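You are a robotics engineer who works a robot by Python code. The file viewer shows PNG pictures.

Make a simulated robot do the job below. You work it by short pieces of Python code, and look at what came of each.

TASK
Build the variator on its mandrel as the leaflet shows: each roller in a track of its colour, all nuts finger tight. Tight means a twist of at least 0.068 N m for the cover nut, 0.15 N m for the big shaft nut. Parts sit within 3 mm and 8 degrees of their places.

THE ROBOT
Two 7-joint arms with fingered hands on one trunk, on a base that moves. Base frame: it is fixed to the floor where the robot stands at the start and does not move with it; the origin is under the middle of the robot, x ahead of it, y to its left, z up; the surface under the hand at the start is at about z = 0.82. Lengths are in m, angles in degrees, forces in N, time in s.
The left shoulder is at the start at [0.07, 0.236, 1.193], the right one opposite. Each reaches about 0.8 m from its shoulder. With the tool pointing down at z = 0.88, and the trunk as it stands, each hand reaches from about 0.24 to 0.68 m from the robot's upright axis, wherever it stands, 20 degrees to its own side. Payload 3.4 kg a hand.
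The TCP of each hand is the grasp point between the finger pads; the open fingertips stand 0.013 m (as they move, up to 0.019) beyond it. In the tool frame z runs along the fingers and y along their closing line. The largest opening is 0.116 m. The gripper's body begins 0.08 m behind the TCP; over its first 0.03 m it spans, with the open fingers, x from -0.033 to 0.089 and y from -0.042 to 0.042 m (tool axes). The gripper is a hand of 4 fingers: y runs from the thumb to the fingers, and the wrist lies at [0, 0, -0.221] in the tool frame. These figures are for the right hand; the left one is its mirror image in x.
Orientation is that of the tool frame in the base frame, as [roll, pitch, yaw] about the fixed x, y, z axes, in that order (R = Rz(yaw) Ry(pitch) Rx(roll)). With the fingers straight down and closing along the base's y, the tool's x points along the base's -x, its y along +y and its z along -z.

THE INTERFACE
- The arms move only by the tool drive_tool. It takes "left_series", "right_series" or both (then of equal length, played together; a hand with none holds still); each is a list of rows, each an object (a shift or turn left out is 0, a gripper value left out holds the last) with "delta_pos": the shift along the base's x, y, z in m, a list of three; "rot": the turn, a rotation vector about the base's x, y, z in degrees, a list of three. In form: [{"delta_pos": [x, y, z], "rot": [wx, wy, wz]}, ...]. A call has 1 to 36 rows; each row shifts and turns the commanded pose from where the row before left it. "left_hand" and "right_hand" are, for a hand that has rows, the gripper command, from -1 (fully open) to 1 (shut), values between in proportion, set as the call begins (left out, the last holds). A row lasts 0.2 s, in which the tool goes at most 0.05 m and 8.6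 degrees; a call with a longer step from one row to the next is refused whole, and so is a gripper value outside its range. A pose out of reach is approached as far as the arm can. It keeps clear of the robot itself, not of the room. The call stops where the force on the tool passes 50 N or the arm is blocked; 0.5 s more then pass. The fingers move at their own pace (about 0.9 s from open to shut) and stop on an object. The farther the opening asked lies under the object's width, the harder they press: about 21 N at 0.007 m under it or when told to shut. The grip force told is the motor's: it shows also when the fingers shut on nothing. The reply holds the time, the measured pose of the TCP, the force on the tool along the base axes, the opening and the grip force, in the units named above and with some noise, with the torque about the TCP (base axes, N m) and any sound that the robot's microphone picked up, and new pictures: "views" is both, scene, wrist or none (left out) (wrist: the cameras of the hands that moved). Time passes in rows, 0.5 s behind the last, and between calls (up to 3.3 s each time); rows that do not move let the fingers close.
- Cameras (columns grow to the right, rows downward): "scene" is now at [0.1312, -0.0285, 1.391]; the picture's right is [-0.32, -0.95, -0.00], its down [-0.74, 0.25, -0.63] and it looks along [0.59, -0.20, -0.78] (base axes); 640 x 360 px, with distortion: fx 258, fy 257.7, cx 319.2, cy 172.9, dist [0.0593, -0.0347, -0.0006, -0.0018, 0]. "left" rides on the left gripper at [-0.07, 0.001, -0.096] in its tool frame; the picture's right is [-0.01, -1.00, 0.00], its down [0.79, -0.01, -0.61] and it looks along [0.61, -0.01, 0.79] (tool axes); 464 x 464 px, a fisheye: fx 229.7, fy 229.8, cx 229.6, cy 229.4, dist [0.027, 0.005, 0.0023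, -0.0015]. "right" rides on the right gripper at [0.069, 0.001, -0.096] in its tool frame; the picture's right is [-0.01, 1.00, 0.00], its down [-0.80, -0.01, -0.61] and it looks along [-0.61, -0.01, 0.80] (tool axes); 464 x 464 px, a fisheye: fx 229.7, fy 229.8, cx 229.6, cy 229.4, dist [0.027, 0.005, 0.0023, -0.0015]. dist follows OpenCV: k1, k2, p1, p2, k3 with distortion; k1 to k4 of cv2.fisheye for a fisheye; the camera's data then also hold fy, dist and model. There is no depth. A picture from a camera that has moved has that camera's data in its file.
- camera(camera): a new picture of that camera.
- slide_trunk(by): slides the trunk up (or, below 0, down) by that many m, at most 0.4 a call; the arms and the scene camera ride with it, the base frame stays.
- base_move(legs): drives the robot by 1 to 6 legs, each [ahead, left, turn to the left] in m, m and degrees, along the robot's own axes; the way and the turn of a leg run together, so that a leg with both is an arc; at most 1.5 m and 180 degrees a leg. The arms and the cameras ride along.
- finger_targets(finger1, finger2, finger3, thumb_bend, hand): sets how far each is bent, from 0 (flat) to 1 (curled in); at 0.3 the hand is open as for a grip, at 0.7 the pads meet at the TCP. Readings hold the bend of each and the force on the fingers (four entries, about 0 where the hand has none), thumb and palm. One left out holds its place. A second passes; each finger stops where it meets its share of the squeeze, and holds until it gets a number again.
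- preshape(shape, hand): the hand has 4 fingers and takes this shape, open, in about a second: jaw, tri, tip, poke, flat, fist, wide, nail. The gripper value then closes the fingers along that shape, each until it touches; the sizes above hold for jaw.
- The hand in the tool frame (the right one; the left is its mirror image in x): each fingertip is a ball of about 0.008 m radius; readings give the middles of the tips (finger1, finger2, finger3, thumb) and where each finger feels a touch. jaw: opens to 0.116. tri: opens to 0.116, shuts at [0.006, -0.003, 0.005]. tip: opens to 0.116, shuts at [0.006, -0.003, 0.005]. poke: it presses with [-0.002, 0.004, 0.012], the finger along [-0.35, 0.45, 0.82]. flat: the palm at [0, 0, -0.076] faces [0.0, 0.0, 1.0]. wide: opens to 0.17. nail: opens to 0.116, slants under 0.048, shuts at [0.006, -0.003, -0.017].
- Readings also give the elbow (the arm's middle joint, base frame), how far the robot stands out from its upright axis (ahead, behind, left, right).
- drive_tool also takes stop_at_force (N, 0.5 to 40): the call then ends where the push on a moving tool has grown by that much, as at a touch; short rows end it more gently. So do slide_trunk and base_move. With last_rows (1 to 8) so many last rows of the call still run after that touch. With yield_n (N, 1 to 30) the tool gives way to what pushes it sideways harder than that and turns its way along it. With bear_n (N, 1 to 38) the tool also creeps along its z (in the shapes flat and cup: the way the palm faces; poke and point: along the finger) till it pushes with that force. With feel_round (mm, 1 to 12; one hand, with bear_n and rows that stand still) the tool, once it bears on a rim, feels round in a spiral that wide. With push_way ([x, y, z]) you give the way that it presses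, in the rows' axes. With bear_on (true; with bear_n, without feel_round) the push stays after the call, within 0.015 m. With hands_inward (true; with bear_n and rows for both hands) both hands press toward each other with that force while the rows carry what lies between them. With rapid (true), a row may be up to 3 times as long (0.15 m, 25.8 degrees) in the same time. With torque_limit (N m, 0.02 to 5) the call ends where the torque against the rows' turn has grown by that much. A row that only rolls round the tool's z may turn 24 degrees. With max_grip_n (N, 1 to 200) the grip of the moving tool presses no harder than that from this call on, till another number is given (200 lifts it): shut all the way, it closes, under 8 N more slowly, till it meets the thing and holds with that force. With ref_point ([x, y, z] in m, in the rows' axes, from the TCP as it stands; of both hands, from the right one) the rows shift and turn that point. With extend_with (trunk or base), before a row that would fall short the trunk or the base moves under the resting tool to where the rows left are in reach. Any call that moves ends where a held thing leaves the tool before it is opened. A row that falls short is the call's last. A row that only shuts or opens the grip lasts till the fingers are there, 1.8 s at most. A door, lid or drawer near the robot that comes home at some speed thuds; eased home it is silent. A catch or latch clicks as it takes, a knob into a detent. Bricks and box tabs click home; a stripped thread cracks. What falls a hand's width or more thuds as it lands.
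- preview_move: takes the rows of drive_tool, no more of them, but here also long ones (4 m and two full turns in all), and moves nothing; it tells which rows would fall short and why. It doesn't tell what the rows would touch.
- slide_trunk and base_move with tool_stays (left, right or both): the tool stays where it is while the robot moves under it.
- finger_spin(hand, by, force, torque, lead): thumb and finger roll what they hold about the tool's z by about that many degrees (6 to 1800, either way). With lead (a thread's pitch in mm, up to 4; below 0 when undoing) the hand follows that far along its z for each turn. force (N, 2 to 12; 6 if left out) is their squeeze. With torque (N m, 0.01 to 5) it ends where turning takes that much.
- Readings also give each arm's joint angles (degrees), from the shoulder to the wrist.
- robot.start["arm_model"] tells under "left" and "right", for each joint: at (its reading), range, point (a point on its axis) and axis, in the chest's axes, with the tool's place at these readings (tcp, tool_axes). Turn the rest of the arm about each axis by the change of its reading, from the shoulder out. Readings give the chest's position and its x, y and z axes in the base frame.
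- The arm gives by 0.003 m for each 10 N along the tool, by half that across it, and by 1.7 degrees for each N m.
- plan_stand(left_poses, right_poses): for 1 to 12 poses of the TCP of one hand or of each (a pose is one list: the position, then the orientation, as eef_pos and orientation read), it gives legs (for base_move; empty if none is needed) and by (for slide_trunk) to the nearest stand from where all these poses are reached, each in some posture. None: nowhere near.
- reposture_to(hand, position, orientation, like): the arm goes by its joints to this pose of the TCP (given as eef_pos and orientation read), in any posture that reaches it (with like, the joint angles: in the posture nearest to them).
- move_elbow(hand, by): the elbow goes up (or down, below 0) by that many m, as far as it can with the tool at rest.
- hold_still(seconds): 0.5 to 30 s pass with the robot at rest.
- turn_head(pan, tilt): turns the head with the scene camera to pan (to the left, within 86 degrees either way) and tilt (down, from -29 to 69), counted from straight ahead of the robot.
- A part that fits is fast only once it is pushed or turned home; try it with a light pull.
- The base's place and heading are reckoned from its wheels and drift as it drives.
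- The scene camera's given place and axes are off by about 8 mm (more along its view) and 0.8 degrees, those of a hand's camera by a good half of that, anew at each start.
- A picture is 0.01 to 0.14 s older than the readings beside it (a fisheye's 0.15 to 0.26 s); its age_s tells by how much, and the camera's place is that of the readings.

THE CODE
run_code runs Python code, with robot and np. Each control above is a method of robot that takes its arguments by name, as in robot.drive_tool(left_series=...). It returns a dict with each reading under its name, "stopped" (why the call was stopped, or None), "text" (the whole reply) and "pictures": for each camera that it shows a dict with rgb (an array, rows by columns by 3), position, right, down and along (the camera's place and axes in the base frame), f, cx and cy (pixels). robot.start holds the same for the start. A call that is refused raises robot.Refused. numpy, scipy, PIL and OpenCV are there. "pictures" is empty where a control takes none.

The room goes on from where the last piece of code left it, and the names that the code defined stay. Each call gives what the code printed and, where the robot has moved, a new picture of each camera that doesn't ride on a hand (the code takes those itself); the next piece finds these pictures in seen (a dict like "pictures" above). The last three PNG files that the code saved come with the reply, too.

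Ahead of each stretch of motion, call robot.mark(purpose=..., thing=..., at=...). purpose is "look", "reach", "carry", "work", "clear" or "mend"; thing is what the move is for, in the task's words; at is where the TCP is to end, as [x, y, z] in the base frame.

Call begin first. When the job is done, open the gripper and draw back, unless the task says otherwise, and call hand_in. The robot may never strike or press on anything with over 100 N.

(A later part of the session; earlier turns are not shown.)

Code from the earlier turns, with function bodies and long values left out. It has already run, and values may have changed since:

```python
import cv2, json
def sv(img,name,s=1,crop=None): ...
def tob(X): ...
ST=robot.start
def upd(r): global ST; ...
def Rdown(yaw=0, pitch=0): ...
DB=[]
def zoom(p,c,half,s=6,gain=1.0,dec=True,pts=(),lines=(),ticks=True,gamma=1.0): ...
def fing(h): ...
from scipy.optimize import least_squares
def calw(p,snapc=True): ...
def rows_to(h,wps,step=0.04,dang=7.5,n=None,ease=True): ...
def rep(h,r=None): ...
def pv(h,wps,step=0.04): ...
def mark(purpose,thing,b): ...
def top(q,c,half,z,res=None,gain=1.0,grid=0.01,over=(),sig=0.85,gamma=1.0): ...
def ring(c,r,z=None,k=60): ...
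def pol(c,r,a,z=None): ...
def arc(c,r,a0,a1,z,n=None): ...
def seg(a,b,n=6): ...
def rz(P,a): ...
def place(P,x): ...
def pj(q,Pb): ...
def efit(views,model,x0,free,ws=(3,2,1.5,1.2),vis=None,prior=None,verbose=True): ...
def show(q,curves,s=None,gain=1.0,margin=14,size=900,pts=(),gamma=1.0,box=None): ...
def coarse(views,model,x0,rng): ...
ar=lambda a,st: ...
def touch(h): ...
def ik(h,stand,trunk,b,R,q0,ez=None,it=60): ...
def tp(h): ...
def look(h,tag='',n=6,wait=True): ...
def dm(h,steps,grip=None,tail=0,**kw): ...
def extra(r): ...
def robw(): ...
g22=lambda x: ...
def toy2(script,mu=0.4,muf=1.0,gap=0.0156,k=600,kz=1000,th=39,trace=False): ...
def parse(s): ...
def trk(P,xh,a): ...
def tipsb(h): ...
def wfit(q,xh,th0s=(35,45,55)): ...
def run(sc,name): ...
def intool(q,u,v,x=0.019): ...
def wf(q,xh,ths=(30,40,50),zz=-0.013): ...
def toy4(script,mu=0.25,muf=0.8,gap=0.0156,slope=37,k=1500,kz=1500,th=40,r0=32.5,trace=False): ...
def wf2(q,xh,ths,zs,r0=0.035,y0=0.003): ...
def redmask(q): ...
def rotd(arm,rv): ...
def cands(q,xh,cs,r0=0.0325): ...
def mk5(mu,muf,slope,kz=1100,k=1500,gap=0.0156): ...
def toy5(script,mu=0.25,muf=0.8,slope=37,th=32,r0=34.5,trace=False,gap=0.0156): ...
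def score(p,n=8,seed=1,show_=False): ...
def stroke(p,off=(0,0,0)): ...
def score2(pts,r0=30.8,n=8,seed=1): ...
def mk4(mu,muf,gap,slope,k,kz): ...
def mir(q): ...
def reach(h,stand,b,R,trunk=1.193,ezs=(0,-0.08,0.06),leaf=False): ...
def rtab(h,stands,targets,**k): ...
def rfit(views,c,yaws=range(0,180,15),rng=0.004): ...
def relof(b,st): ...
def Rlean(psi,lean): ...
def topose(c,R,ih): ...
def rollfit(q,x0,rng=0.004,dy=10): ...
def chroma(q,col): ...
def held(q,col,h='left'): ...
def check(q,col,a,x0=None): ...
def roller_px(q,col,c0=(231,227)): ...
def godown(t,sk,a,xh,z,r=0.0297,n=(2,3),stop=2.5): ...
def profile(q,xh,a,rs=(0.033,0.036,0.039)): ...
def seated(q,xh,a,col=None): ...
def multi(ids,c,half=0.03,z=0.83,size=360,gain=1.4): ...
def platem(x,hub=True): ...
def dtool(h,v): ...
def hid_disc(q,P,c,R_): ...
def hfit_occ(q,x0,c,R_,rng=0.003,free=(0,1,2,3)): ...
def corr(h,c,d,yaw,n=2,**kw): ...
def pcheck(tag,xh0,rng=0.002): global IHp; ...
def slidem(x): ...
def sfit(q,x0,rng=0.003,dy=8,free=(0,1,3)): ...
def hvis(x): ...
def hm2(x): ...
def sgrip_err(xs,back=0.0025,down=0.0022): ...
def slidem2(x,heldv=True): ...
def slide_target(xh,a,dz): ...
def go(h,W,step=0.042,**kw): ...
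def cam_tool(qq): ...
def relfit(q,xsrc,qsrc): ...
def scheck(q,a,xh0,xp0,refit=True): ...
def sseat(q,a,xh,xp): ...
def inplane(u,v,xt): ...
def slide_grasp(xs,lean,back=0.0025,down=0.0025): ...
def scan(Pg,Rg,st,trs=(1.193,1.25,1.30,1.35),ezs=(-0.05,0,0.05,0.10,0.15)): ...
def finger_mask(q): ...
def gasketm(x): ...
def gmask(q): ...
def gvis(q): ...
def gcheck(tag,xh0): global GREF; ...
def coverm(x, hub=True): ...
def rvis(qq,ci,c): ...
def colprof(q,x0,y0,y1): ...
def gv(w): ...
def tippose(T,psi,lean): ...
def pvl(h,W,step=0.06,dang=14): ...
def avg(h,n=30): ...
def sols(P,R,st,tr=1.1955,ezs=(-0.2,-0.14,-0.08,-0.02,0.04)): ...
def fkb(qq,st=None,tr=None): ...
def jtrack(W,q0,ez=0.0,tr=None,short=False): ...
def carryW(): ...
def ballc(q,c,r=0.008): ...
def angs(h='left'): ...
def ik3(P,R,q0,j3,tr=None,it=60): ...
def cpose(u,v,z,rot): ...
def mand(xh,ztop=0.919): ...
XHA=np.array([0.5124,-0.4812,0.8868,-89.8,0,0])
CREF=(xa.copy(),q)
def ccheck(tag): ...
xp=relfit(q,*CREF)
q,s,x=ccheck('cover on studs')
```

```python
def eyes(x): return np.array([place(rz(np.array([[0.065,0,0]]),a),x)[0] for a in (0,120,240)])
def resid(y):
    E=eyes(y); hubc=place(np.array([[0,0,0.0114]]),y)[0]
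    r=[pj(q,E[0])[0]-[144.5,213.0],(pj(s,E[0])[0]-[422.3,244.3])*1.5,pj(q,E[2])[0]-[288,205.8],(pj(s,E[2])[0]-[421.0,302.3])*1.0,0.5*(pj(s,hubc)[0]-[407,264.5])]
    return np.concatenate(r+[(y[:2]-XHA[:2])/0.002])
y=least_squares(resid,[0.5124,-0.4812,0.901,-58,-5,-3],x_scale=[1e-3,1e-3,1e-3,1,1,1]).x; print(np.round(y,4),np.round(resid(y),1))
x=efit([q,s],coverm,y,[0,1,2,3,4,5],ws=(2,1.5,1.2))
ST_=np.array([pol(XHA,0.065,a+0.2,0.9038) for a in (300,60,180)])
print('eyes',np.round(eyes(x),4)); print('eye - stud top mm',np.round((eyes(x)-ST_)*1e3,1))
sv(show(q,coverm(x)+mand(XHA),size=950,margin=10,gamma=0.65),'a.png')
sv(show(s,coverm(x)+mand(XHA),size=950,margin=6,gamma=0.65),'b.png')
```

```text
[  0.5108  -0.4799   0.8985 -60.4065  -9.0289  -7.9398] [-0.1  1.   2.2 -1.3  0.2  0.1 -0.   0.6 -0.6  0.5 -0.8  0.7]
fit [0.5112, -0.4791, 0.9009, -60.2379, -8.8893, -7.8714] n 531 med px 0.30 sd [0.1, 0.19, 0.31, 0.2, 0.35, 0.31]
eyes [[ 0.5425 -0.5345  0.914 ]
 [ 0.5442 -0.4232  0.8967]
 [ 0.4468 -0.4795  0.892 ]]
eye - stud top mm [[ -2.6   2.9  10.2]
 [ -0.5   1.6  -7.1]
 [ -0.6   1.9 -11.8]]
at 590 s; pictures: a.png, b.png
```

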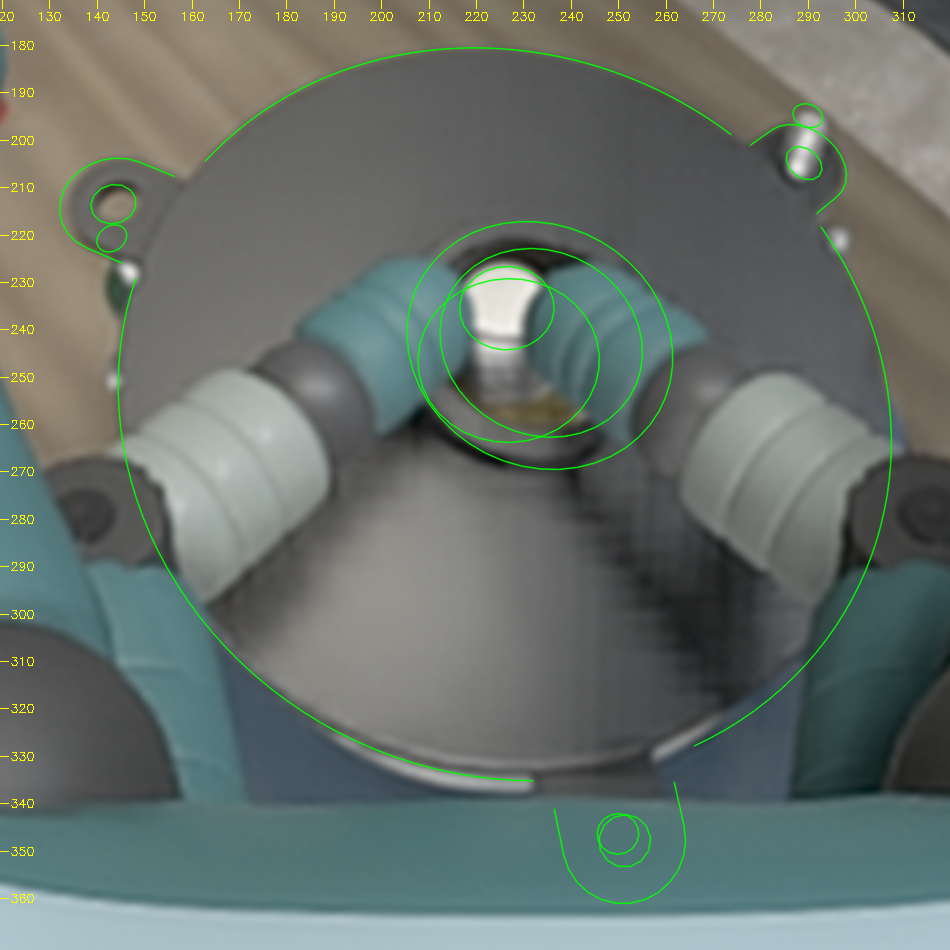

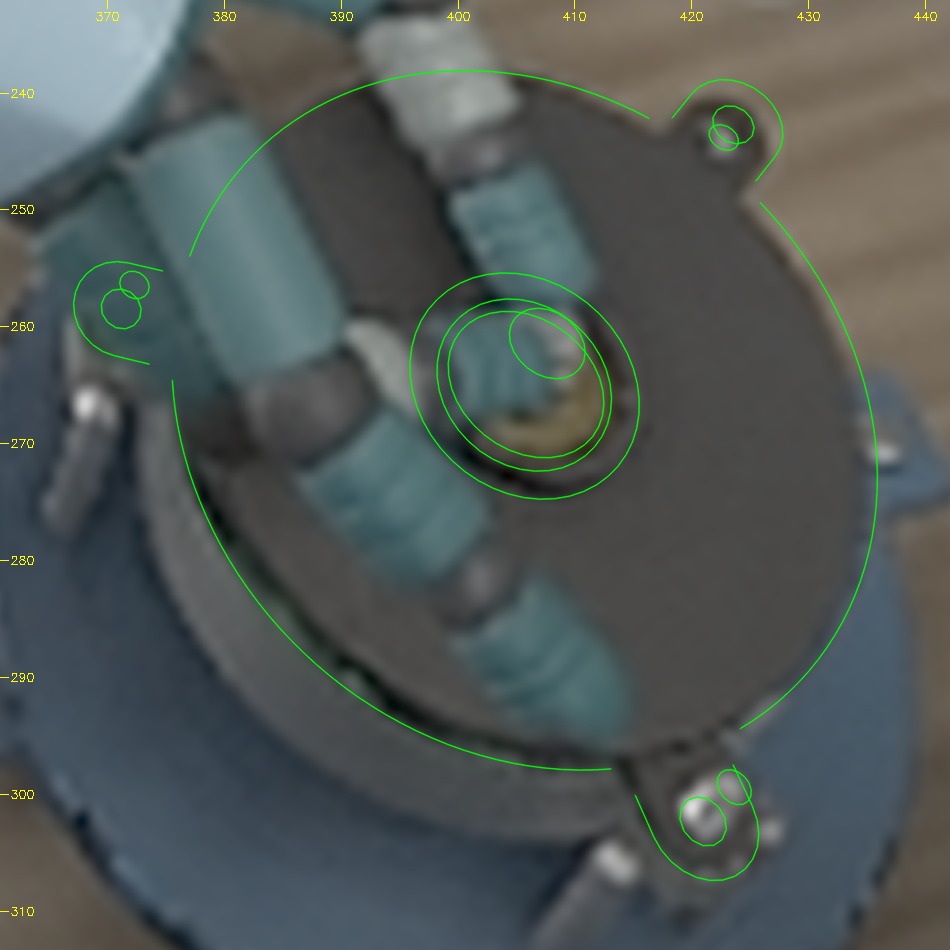

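```python
rep('left'); fing('left'); touch('left'); angs(); print(np.round(tipsb('left'),4))
print(ST['text'][:900])
for p in DB[-6:]: print(p['id'],p['tag'],p['cam'],p['st']['t'],p['st']['left_contact_force'],p['st']['left_finger forces'],p['st'].get('left_touch'))
```

```text
left t=589.0 at [ 0.509  -0.4807  0.9381] yaw -132.1 tilt [-35.2 -39.4] F [ 4.   3.7 13.1] M [-0.14 -0.25  0.35] w 0.1207 g 2.6 j [  90   24 -120   92    2   34  158]
left fingers w 0.1207 bend [0.28, 0.66, 0.71, 0.28] tips [[-0.0196, 0.0675, 0.0044], [0.0187, 0.0139, 0.0027], [0.0197, -0.0072, 0.0017], [-0.0186, -0.0679, 0.0037]] ff [0.1, 1.3, 4.4, 0.0, 0.0, 0.0]
touch [None, [0.0199, 0.0094, 0.0058], [0.0194, -0.0021, 0.0054], None] meanF [1.98 1.23 9.45]
contact offsets (bench), angle under equator, place [([-4.9, 1.2, -2.4], 24.9, [0.5177, -0.4853, 0.9176]), ([1.4, -6.0, -1.1], 10.1, [0.5093, -0.4775, 0.9181])]
[[ 0.5511 -0.5344  0.9552]
 [ 0.5226 -0.4866  0.92  ]
 [ 0.5078 -0.4715  0.9192]
 [ 0.4513 -0.4429  0.9531]]
t: 589.0
left_eef_pos: [0.3785, -0.5821, 0.9391]
left_orientation: [178.3, 67.1, 33.5]
left_contact_force: [4.8, 2.6, 13.1]
left_mean force: [2.23, 0.69, 9.45]
left_moment: [-0.2, -0.21, 0.35]
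left_width: 0.1207
left_gripper_force: 2.6
left_shape: fingers
left_bend: [0.28, 0.66, 0.71, 0.28]
left_finger forces: [0.1, 1.3, 4.4, 0.0, 0.0, 0.0]
left_fingertips: [[-0.0196, 0.0675, 0.0044], [0.0187, 0.0139, 0.0027], [0.0197, -0.0072, 0.0017], [-0.0186, -0.0679, 0.0037]]
left_touch: [-, [0.0199, 0.0094, 0.0058], [0.0194, -0.0021, 0.0054], -]
left_joint angles: [89.9, 23.5, -120.4, 92.2, 2.1, 34.2, 158.3]
left_elbow: [0.5904, -0.2032, 1.1776]
right_eef_pos: [0.1268, -0.7037, 1.0611]
right_orientation: [-179.7, 0.2, -172.1]
right_contact_force: [1.4, -0.8, -0.6]
right_mean force: [-0.37, 0.23, 0.01]
right_moment: [0.06, -0.01, 0.02]
right_width: 0.0099
right_gripper_force: 0.1
right_shape: finger
227 cover hover scene 583.5 [-0.7, 0.4, -1.0] [0.1, 5.9, 5.9, 0.1, 0.0, 0.0] [None, [0.0191, 0.0193, 0.0065], [0.0185, -0.0141, 0.0048], None]
228 cover over studs left 585.7 [0.3, -0.1, -0.7] [0.1, 6.0, 5.8, 0.0, 0.0, 0.0] [None, [0.0191, 0.0188, 0.0063], [0.0194, -0.0146, 0.0048], None]
229 cover over studs scene 585.7 [0.3, -0.1, -0.7] [0.1, 6.0, 5.8, 0.0, 0.0, 0.0] [None, [0.0191, 0.0188, 0.0063], [0.0194, -0.0146, 0.0048], None]
230 cover centred left 586.9 [0.2, -0.5, -0.1] [0.1, 5.9, 6.0, 0.0, 0.0, 0.0] [None, [0.0197, 0.0189, 0.0066], [0.0192, -0.0145, 0.005], None]
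231 cover on studs left 589.0 [4.8, 2.6, 13.1] [0.1, 1.3, 4.4, 0.0, 0.0, 0.0] [None, [0.0199, 0.0094, 0.0058], [0.0194, -0.0021, 0.0054], None]
232 cover on studs scene 589.0 [4.8, 2.6, 13.1] [0.1, 1.3, 4.4, 0.0, 0.0, 0.0] [None, [0.0199, 0.0094, 0.0058], [0.0194, -0.0021, 0.0054], None]
at 590 s; pictures: none, as the robot has not moved
```

```python
mark('mend','cover',tp('left')[0])
r=upd(robot.finger_targets(hand='left',finger2=0.50,finger3=0.50)); fing('left'); touch('left'); rep('left'); angs(); extra(r)
q=look('left','cover released',n=10); s=look('scene','cover released',n=10,wait=False)
rep('left'); fing('left'); touch('left')
sv(show(q,mand(XHA),box=ring(XHA[:3],0.08,z=0.9),size=950,margin=10,gamma=0.65),'a.png')
sv(show(s,mand(XHA),box=ring(XHA[:3],0.085,z=0.895),size=950,margin=6,gamma=0.65),'b.png')
```

```text
left fingers w 0.1207 bend [0.28, 0.51, 0.53, 0.28] tips [[-0.0196, 0.0675, 0.0044], [0.0186, 0.036, 0.0043], [0.0193, -0.0328, 0.0054], [-0.0186, -0.0679, 0.0037]] ff [0.1, 0.0, 0.1, 0.1, 0.0, 0.0]
touch None meanF [0.52 0.53 1.94]
left t=591.7 at [ 0.509  -0.4807  0.9381] yaw -132.1 tilt [-35.2 -39.4] F [-1.1 -0.3 -1.5] M [-0.03 -0.01  0.02] w 0.1207 g 0.1 j [  90   23 -120   92    2   35  158]
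contact offsets (bench), angle under equator, place []
  >> stops so far: 1
left t=592.2 at [ 0.509  -0.4807  0.9381] yaw -132.1 tilt [-35.2 -39.4] F [ 0.2  0.4 -1. ] M [-0.    0.01  0.  ] w 0.1207 g 0.2 j [  90   23 -120   92    2   35  158]
left fingers w 0.1207 bend [0.28, 0.5, 0.5, 0.28] tips [[-0.0196, 0.0675, 0.0044], [0.0192, 0.0375, 0.0045], [0.0196, -0.0366, 0.0052], [-0.0186, -0.0679, 0.0037]] ff [0.0, 0.0, 0.0, 0.0, 0.1, 0.0]
touch None meanF [ 0.2   0.05 -0.14]
at 592 s; pictures: scene, a.png, b.png
```

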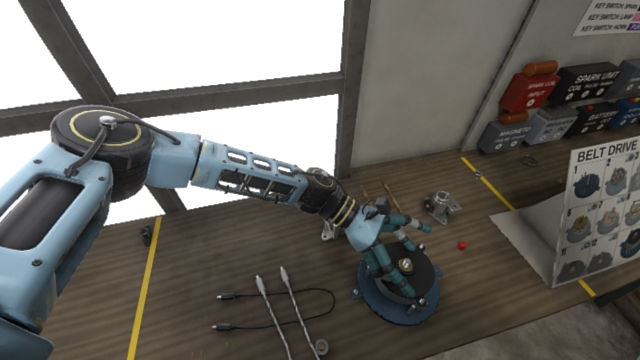

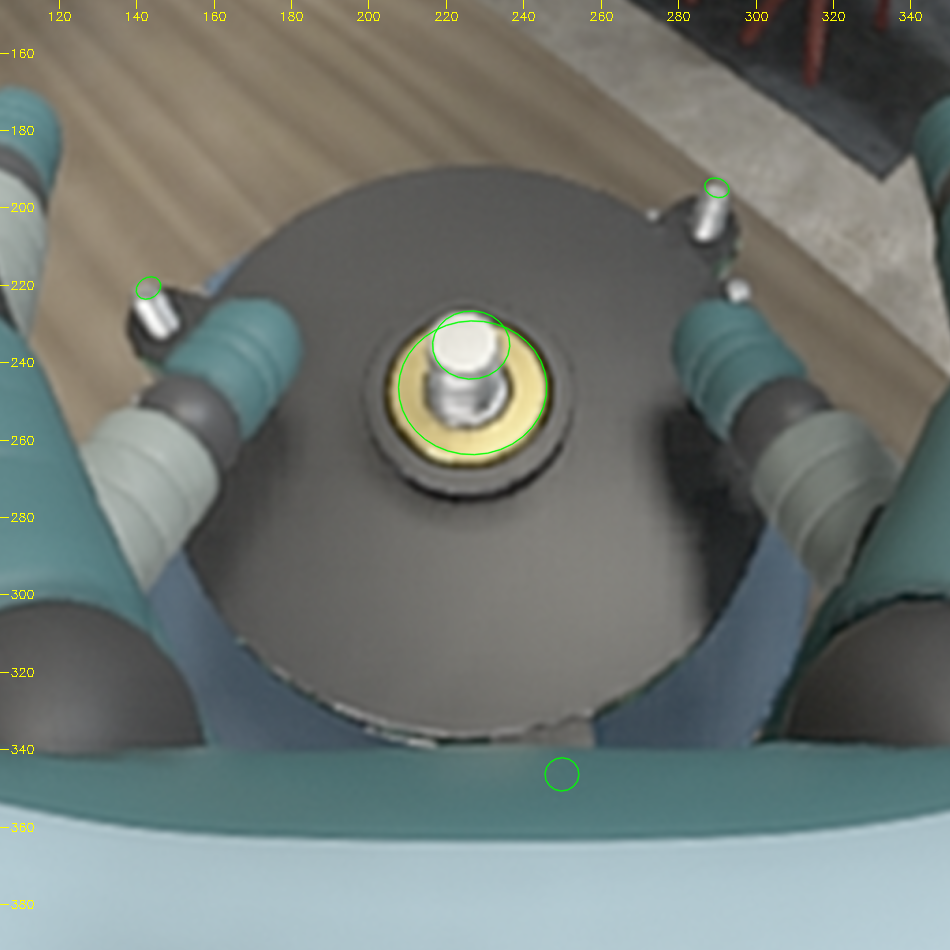

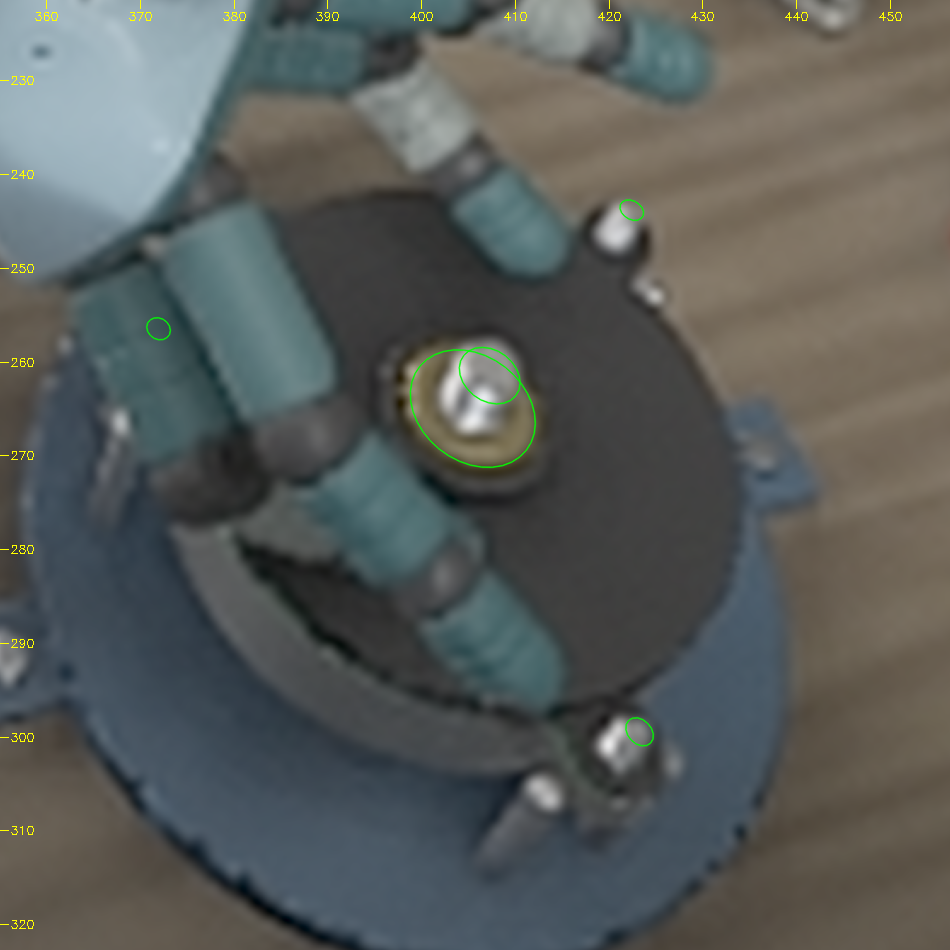

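```python
x=efit([q,s],coverm,[0.5124,-0.4812,0.8917,-59.8,0,0],[0,1,2,3,4,5],ws=(2,1.5,1.2)); XC=x.copy()
print('eye - stud top mm',np.round((eyes(x)-ST_)*1e3,1))
sv(show(q,coverm(x)+mand(XHA),size=800,margin=10,gamma=0.65),'a.png')
for p in DB:
    if p['cam']!='scene' or p['id']<15:
        o=tob(calw(p)['position'])
        ds=[np.linalg.norm(o-np.array(c)) for c in ([0.488,0.168,0.823],[0.785,0.485,0.823],[0.665,-1.08,0.823],[0.437,-0.29,0.83],[0.749,-0.864,0.825])]
        vis=[]
        for nm,c,d in zip('ACBWN',([0.488,0.168,0.823],[0.785,0.485,0.823],[0.665,-1.08,0.823],[0.437,-0.29,0.83],[0.749,-0.864,0.825]),ds):
            a=pj(calw(p),np.array(c))[0]
            if d<0.30 and 10<a[0]<454 and 10<a[1]<335: vis.append('%s %.2f'%(nm,d))
        if vis: print(p['id'],p['cam'],p['tag'],vis)
```

```text
fit [0.5129, -0.481, 0.891, -59.7397, -1.6734, 0.2945] n 545 med px 0.29 sd [0.11, 0.1, 0.26, 0.18, 0.29, 0.27]
eye - stud top mm [[  0.5   0.2 -11.4]
 [  0.4   0.2 -14.6]
 [  0.5   0.1 -12.5]]
39 left housing over mandrel ['W 0.29']
41 left housing entering ['W 0.24']
43 left housing entering settled ['W 0.24']
44 left housing seated? ['W 0.22']
46 left housing seated ['W 0.23']
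48 left housing released ['W 0.28']
52 left over sleeve ['N 0.18']
53 left at sleeve ['N 0.16']
54 left sleeve gripped ['N 0.16']
55 left sleeve lifted ['N 0.18']
56 left sleeve over shaft ['W 0.29']
58 left sleeve in ['W 0.23']
59 left sleeve released ['W 0.23']
60 left over red 1 ['B 0.22', 'N 0.17']
61 left red 1 lifted ['B 0.22', 'N 0.17']
62 left red 1 levelled ['B 0.20', 'N 0.14']
63 left red 1 down ['B 0.20', 'N 0.14']
64 left red 1 pinched ['B 0.20', 'N 0.15']
65 left red 1 over track ['W 0.23']
66 left red 1 in track ['W 0.21']
67 left red 1 in track ['W 0.21']
68 left red 1 in track ['W 0.21']
69 left red 1 in track ['W 0.21']
70 left  ['W 0.21']
71 left  ['W 0.20']
72 left  ['W 0.20']
73 left  ['W 0.20']
74 left  ['W 0.20']
75 left  ['W 0.20']
76 left  ['W 0.20']
77 left  ['W 0.20']
78 left  ['W 0.20']
79 left  ['W 0.20']
80 left  ['W 0.20']
81 left  ['W 0.20']
82 left  ['W 0.21']
83 left  ['W 0.21']
84 left  ['W 0.21']
85 left  ['W 0.21']
88 left  ['W 0.20']
89 left  ['W 0.20']
90 left  ['W 0.20']
91 left  ['W 0.20']
92 left  ['W 0.20']
93 left  ['W 0.21']
94 left  ['W 0.20']
95 left  ['W 0.21']
96 left  ['W 0.20']
97 left  ['W 0.20']
104 left  ['W 0.28']
105 left  ['W 0.27']
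106 left  ['W 0.27']
107 left  ['W 0.27']
108 left  ['W 0.27']
109 left  ['W 0.27']
110 left  ['C 0.24']
117 left  ['A 0.28']
118 left  ['A 0.26']
135 left blue2 in ['W 0.30']
136 left blue2 released ['W 0.30']
137 left blueB high ['N 0.28']
138 left blueB hover ['N 0.20']
139 left blueB grip ['N 0.16']
148 left ramp hover ['A 0.26']
149 left ramp down ['A 0.25']
150 left ramp lifted ['A 0.27']
151 left ramp firm ['A 0.27']
159 left slideA hover ['C 0.21']
160 left slideA down ['C 0.18']
161 left slideA grip ['C 0.18']
177 left slideC over notch ['W 0.27']
178 left slideC 2 ['W 0.26']
179 left slideC 3 ['W 0.26']
180 left slideC released ['W 0.26']
181 left slideB high ['B 0.29', 'N 0.29']
182 left slideB hover ['B 0.19']
183 left slideC2 mid ['B 0.18', 'N 0.17']
184 left slideB grip ['B 0.17', 'N 0.16']
185 left slideB over notch ['W 0.26']
186 left slideB 2 ['W 0.25']
189 left three slides ['W 0.26']
at 592 s; pictures: a.png
```

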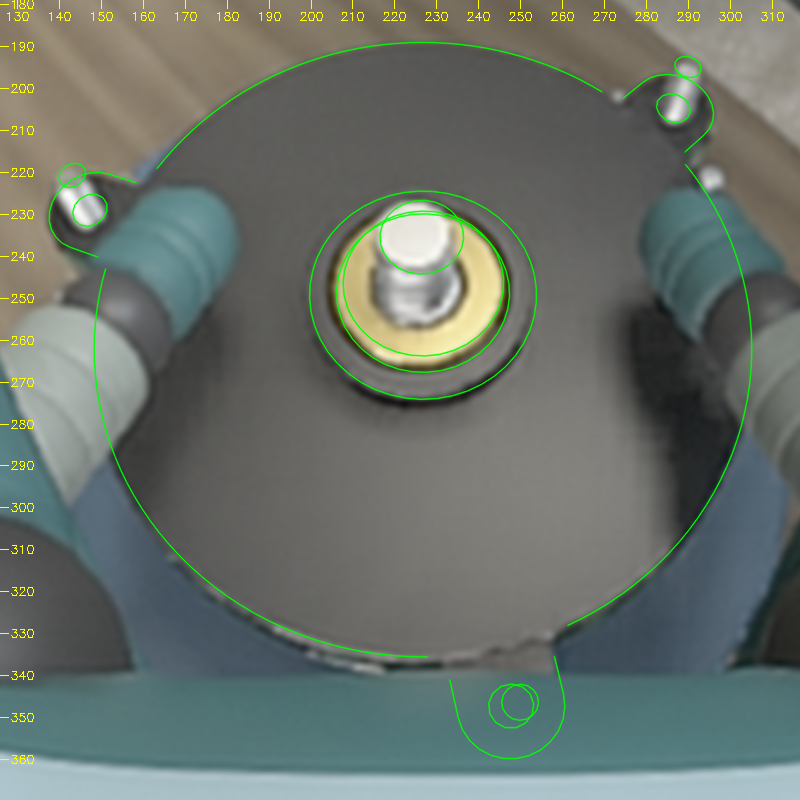

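```python
NUT={'A':np.array([0.488,0.168,0.823]),'C':np.array([0.785,0.485,0.823]),'B':np.array([0.665,-1.08,0.823])}
rows=[multi([117,118,148,149],NUT['A'],0.025,0.823,300),multi([110,159,160,161],NUT['C'],0.025,0.823,300),multi([62,182,183,184],NUT['B'],0.025,0.823,300)]
sv(np.vstack(rows),'a.png')
rows=[multi([54,62,139,184],[0.749,-0.864,0.825],0.03,0.826,300),multi([44,72,90,186],[0.437,-0.29,0.83],0.03,0.83,300)]
sv(np.vstack(rows),'b.png')
print([(p['id'],p['tag'],p['stand']) for p in DB if p['cam']=='scene'])
```

```text
[(0, 'S0', 0), (1, 'S1', 0), (4, 'S2', 1), (8, 'S3', 1), (13, '', 1), (16, '', 1), (19, '', 1), (22, '', 2), (28, '', 2), (34, '', 2), (36, '', 2), (40, '', 2), (42, '', 2), (45, '', 2), (49, '', 2), (50, '', 3), (57, '', 3), (98, '', 4), (100, '', 5), (126, 'A clear view', 5), (127, '', 6), (131, '', 7), (144, 'leaflet', 7), (146, '', 8), (170, '', 9), (175, '', 10), (204, '', 11), (217, '', 11), (227, 'cover hover', 11), (229, 'cover over studs', 11), (232, 'cover on studs', 11), (234, 'cover released', 11)]
at 592 s; pictures: a.png, b.png
```

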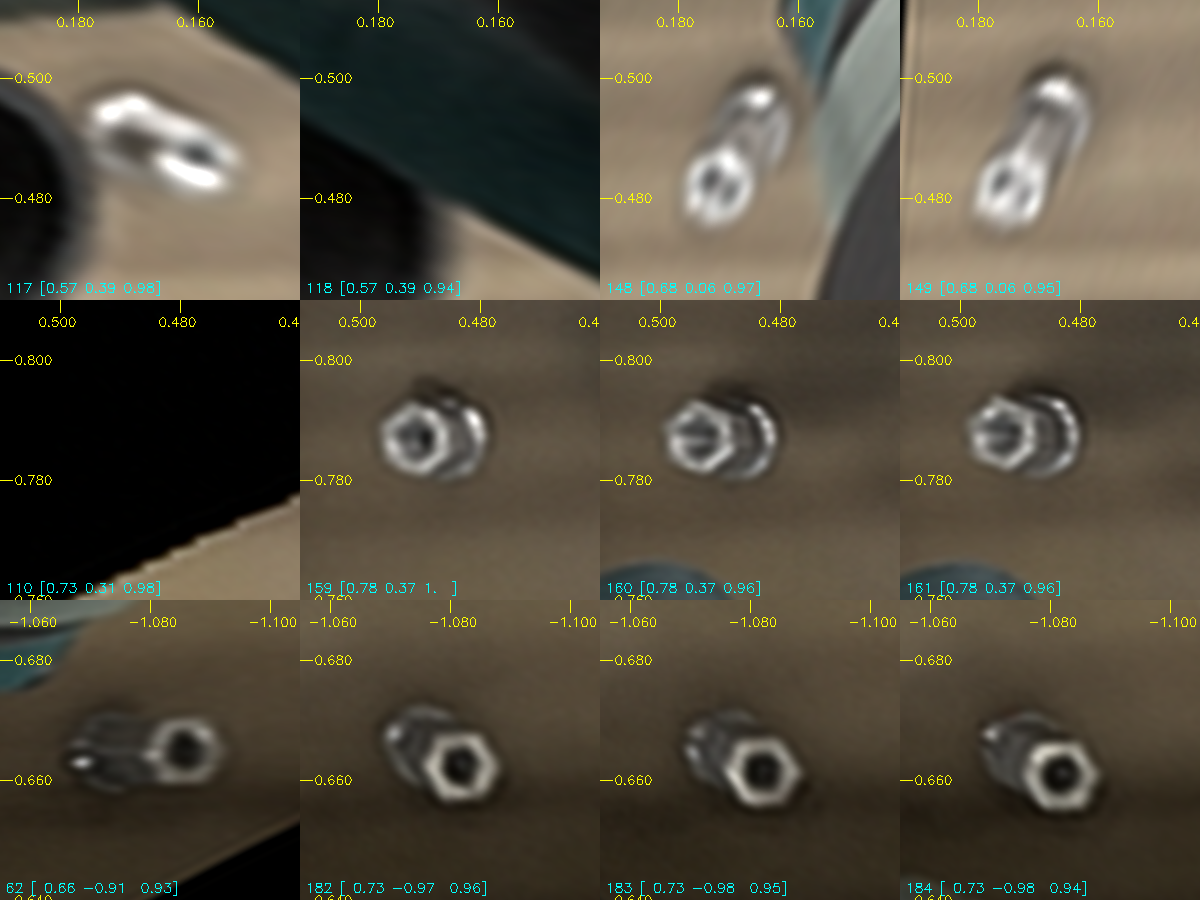

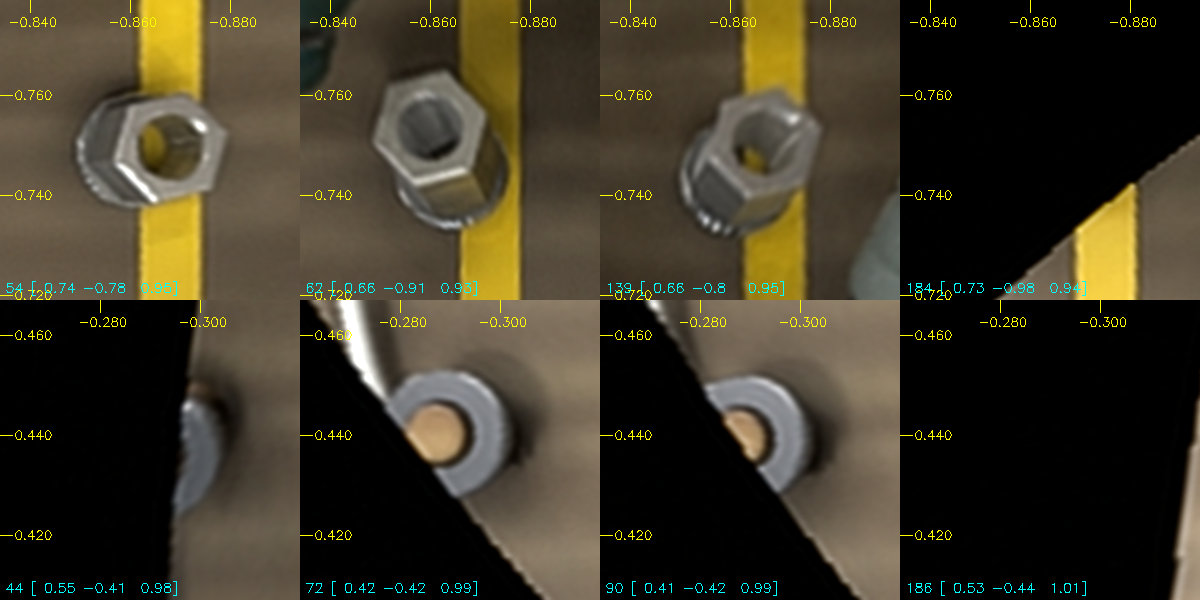

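```python
def hexp(af,z,n=6):
    r=af/2/np.cos(np.radians(30)); V=[np.array([r*np.cos(np.radians(30+60*i)),r*np.sin(np.radians(30+60*i)),z]) for i in range(7)]
    return [seg(V[i]*0.88+V[i+1]*0.12,V[i]*0.12+V[i+1]*0.88,n) for i in range(6)]
NP=[0.010,0.0028,0.0066,0.010]
def nutm(x,fl=True):
    # origin: middle of the top face; yaw: a flat's normal
    af,rb,rf,h=x[6:10] if len(x)>6 else NP
    L=hexp(af,0)+[arc((0,0),rb,0,360,0,20)]
    if fl: L.append(arc((0,0),rf,0,360,-h+0.0005,36))
    return [place(P,x) for P in L]
def nvis(q,ci,c):
    if ci<7: return np.ones(len(c),bool)
    o=tob(q['position']); m=c.mean(0); d=o[:2]-m[:2]; d/=np.linalg.norm(d); e=(c[:,:2]-m[:2]); return (e@d)>0.0005
def pix2(i,c,half,size,px,z):  # pixel of a multi() tile -> bench point on plane z
    return np.array([c[0]+half-px[1]*2*half/size,c[1]+half-px[0]*2*half/size,z])
def tri2(obs):
    A=np.zeros((3,3)); b=np.zeros(3)
    for i,P in obs:
        o=tob(calw(DB[i])['position']); d=(P-o)/np.linalg.norm(P-o); M=np.eye(3)-np.outer(d,d); A+=M; b+=M@o
    return np.linalg.solve(A,b)
print('A',tri2([(117,pix2(0,NUT['A'],0.025,300,(197,155),0.823)),(148,pix2(0,NUT['A'],0.025,300,(118,186),0.823)),(149,pix2(0,NUT['A'],0.025,300,(110,188),0.823))]))
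print('B',tri2([(62,pix2(0,NUT['B'],0.025,300,(186,150),0.823)),(182,pix2(0,NUT['B'],0.025,300,(161,166),0.823)),(184,pix2(0,NUT['B'],0.025,300,(161,175),0.823))]))
XN={}
for nm,ids,x0 in (('B',[182,183,184],[0.6652,-1.0765,0.8306,0,0,0]),('C',[159,160,161],[0.787,0.4855,0.8306,0,0,0])):
    vs=[calw(DB[i]) for i in ids]
    x0=coarse(vs[:1],nutm,x0,{0:ar(0.002,0.0005),1:ar(0.002,0.0005),3:np.arange(-30,30,10)})
    xx=efit(vs,nutm,np.r_[x0,NP],[0,1,2,3,6,7,8,9],ws=(1.5,1.2,1.0),vis=nvis); XN[nm]=xx
    print(nm,'top',xx[2],'bottom',xx[2]-xx[9])
    sv(np.hstack([show(v,nutm(xx),size=400,margin=4) for v in vs]),nm+'.png')
p=DB[144]; sv(zoom(p,(320,180),(320,180),2.5),'a.png')
```

```text
A [0.4903 0.169  0.8289]
B [ 0.6648 -1.0767  0.8289]
fit [0.667, -1.0734, 0.8334, 2.1343, 0.0, 0.0, 0.0102, 0.0027, 0.0058, 0.0086] n 218 med px 0.22 sd [0.81, 1.25, 1.54, 2.94, 0.21, 0.12, 0.4, 0.71]
B top 0.8334032104726822 bottom 0.8248440184153845
fit [0.7864, 0.4823, 0.8356, -21.5547, 0.0, 0.0, 0.0099, 0.0029, 0.0059, 0.0085] n 222 med px 0.24 sd [0.1, 0.67, 0.85, 2.84, 0.16, 0.12, 0.25, 0.63]
C top 0.8356295642457747 bottom 0.82716905986114
at 592 s; pictures: B.png, C.png, a.png
```

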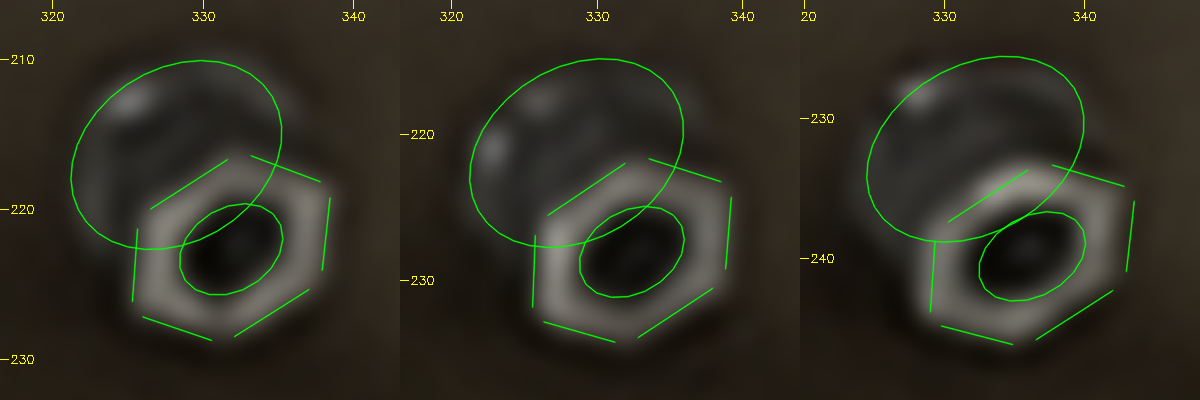

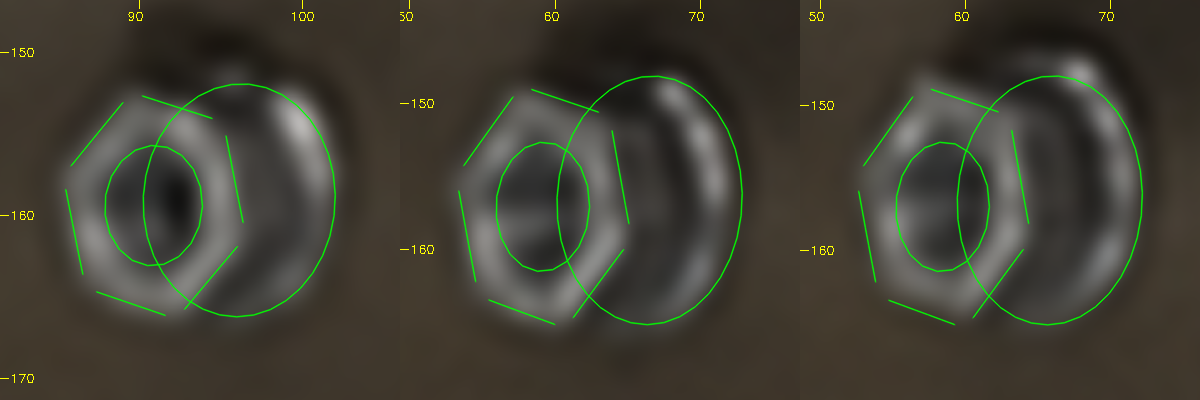

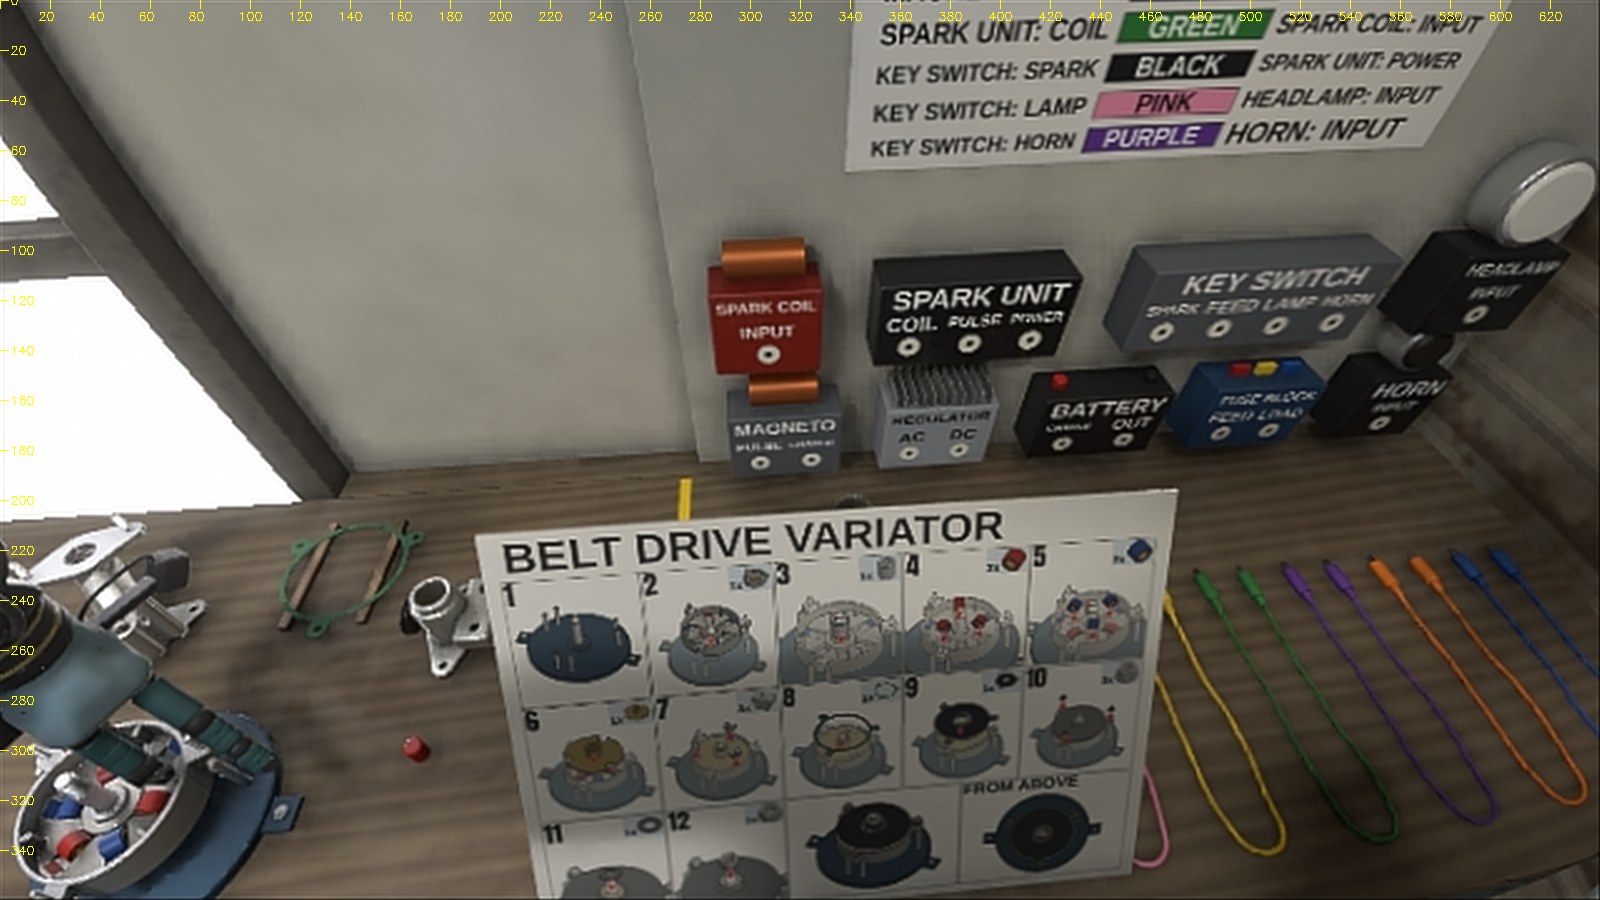

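```python
c=[0.49,0.169]
ims=[cv2.resize(top(calw(DB[i]),c,0.12,0.8206,res=0.0005,grid=0.04,gain=1.2),(480,480)) for i in (148,117,126,100,110,151)]
sv(np.vstack([np.hstack(ims[:3]),np.hstack(ims[3:])]),'a.png')
for i in (148,117,126,100,110,151): print(i,np.round(tob(calw(DB[i])['position']),3))
XN['A']=np.array([0.4903,0.169,0.8289,0,0,0])
vs=[calw(DB[i]) for i in (148,149,150,151)]
sv(np.hstack([show(v,nutm(XN['A']),size=330,margin=6,gamma=1.3) for v in vs]),'b.png')
```

```text
148 [0.676 0.06  0.972]
117 [0.568 0.39  0.976]
126 [ 0.33  -0.256  1.396]
100 [ 0.331 -0.257  1.395]
110 [0.73  0.311 0.982]
151 [0.676 0.06  0.986]
at 592 s; pictures: a.png, b.png
```

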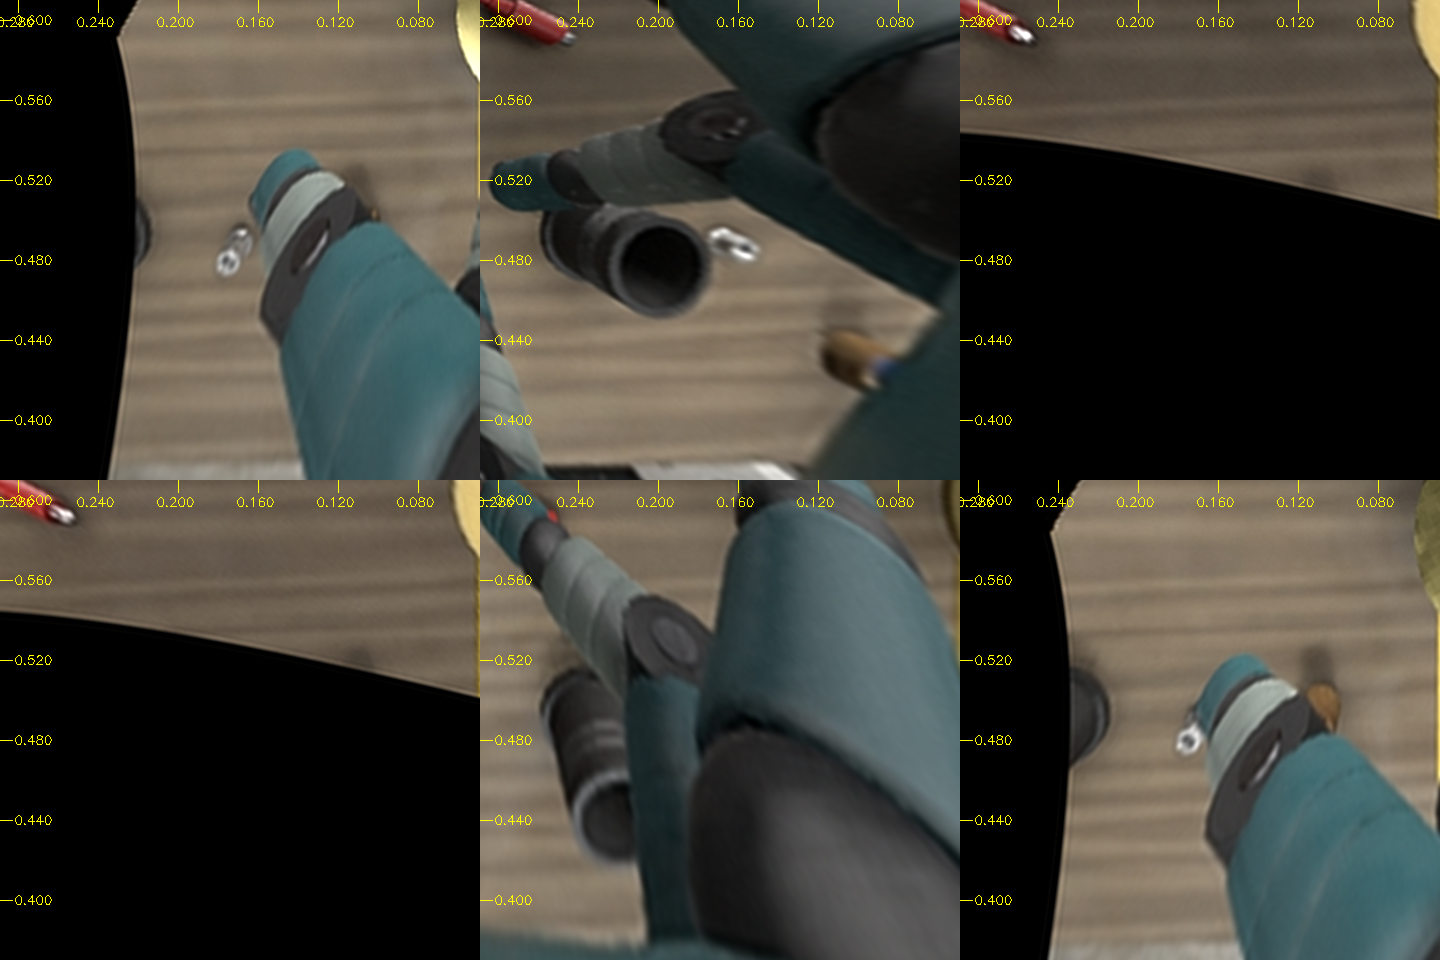

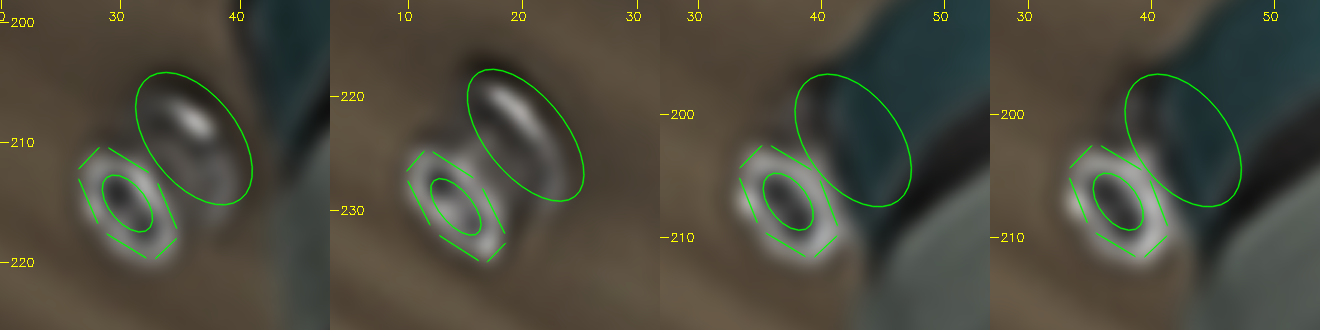

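```python
NT=np.array([-0.019,0,0.0055])
def npose(T,psi): R=Rdown(psi); return topose(T,R,NT),R
q0=np.array(ST['left_joint angles']); b0,R0=tp('left')
Ph,Rh=npose([0.4903,0.169,0.875],90)
q1=ik('left',robw(),1.195,Ph,Rh,[77,101,-102,91,-88,66,0],0.0)[0]; print(np.round(q1))
from scipy.interpolate import CubicSpline
ss=[0,0.1,0.3,0.55,0.8,1.0]; PP_=np.array([b0,b0+[0.008,0.012,0.04],[0.57,-0.34,0.995],[0.625,-0.10,0.985],[0.555,0.09,0.95],Ph]); cs=CubicSpline(ss,PP_,bc_type='natural')
W=[]
for s_ in np.linspace(0,1,11)[1:]:
    k=np.clip((s_-0.05)/0.85,0,1)
    R=Rlean(-132.1+(-270+132.1)*k,-67.1*(1-np.clip((s_-0.05)/0.6,0,1)))
    W.append((cs(s_),R))
jtrack(W,q0)
print(len(rows_to('left',W,0.042,8.0))); r=pv('left',W,0.042)
```

```text
[  87.  155. -112.  142. -108.   74.   15.]
[92, 24, -113, 88, -16, 47, 176] m -4 e 0.000 tip [ 0.52  -0.466  0.959] wrist [ 0.667 -0.344  1.084] elb [ 0.63 -0.06  1.2 ]
[91, 25, -102, 83, -36, 70, 182] m -10 e 0.000 tip [ 0.546 -0.416  0.976] wrist [ 0.695 -0.351  1.136] elb [ 0.63 -0.06  1.2 ]
[91, 32, -96, 87, -50, 87, 175] m -3 e 0.000 tip [ 0.581 -0.339  0.979] wrist [ 0.709 -0.322  1.167] elb [ 0.63 -0.03  1.2 ]
[90, 44, -92, 99, -63, 97, 163] m 9 e 0.000 tip [ 0.616 -0.248  0.978] wrist [ 0.705 -0.262  1.188] elb [0.63 0.03 1.2 ]
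[90, 63, -89, 116, -76, 101, 144] m 14 e 0.000 tip [ 0.638 -0.155  0.977] wrist [ 0.681 -0.175  1.2  ] elb [0.59 0.12 1.2 ]
[90, 90, -88, 134, -86, 96, 118] m 10 e 0.000 tip [ 0.633 -0.066  0.974] wrist [ 0.636 -0.068  1.202] elb [0.5 0.2 1.2]
[89, 117, -90, 142, -91, 89, 83] m 2 e 0.000 tip [0.602 0.012 0.965] wrist [0.592 0.028 1.192] elb [0.38 0.24 1.2 ]
[89, 136, -95, 144, -95, 86, 50] m -0 e 0.000 tip [0.56  0.072 0.944] wrist [0.555 0.09  1.171] elb [0.29 0.24 1.2 ]
[88, 147, -103, 144, -101, 81, 23] m -0 e 0.000 tip [0.521 0.108 0.913] wrist [0.521 0.127 1.14 ] elb [0.23 0.22 1.2 ]
[87, 155, -112, 142, -108, 74, 15] m -8 e 0.000 tip [0.49  0.131 0.875] wrist [0.49  0.15  1.102] elb [0.2 0.2 1.2]
23
preview left : left hand would fall short: row 18, 19, 20, 21, 22, 23 (row 18: joint 4 at its end (1 is at the shoulder); short by 0.035 m and 8.0 degrees; another posture of the arm reaches the last pose; with extend_with the robot looks for a place from which the rows are in reach)
at 592 s; pictures: scene
```

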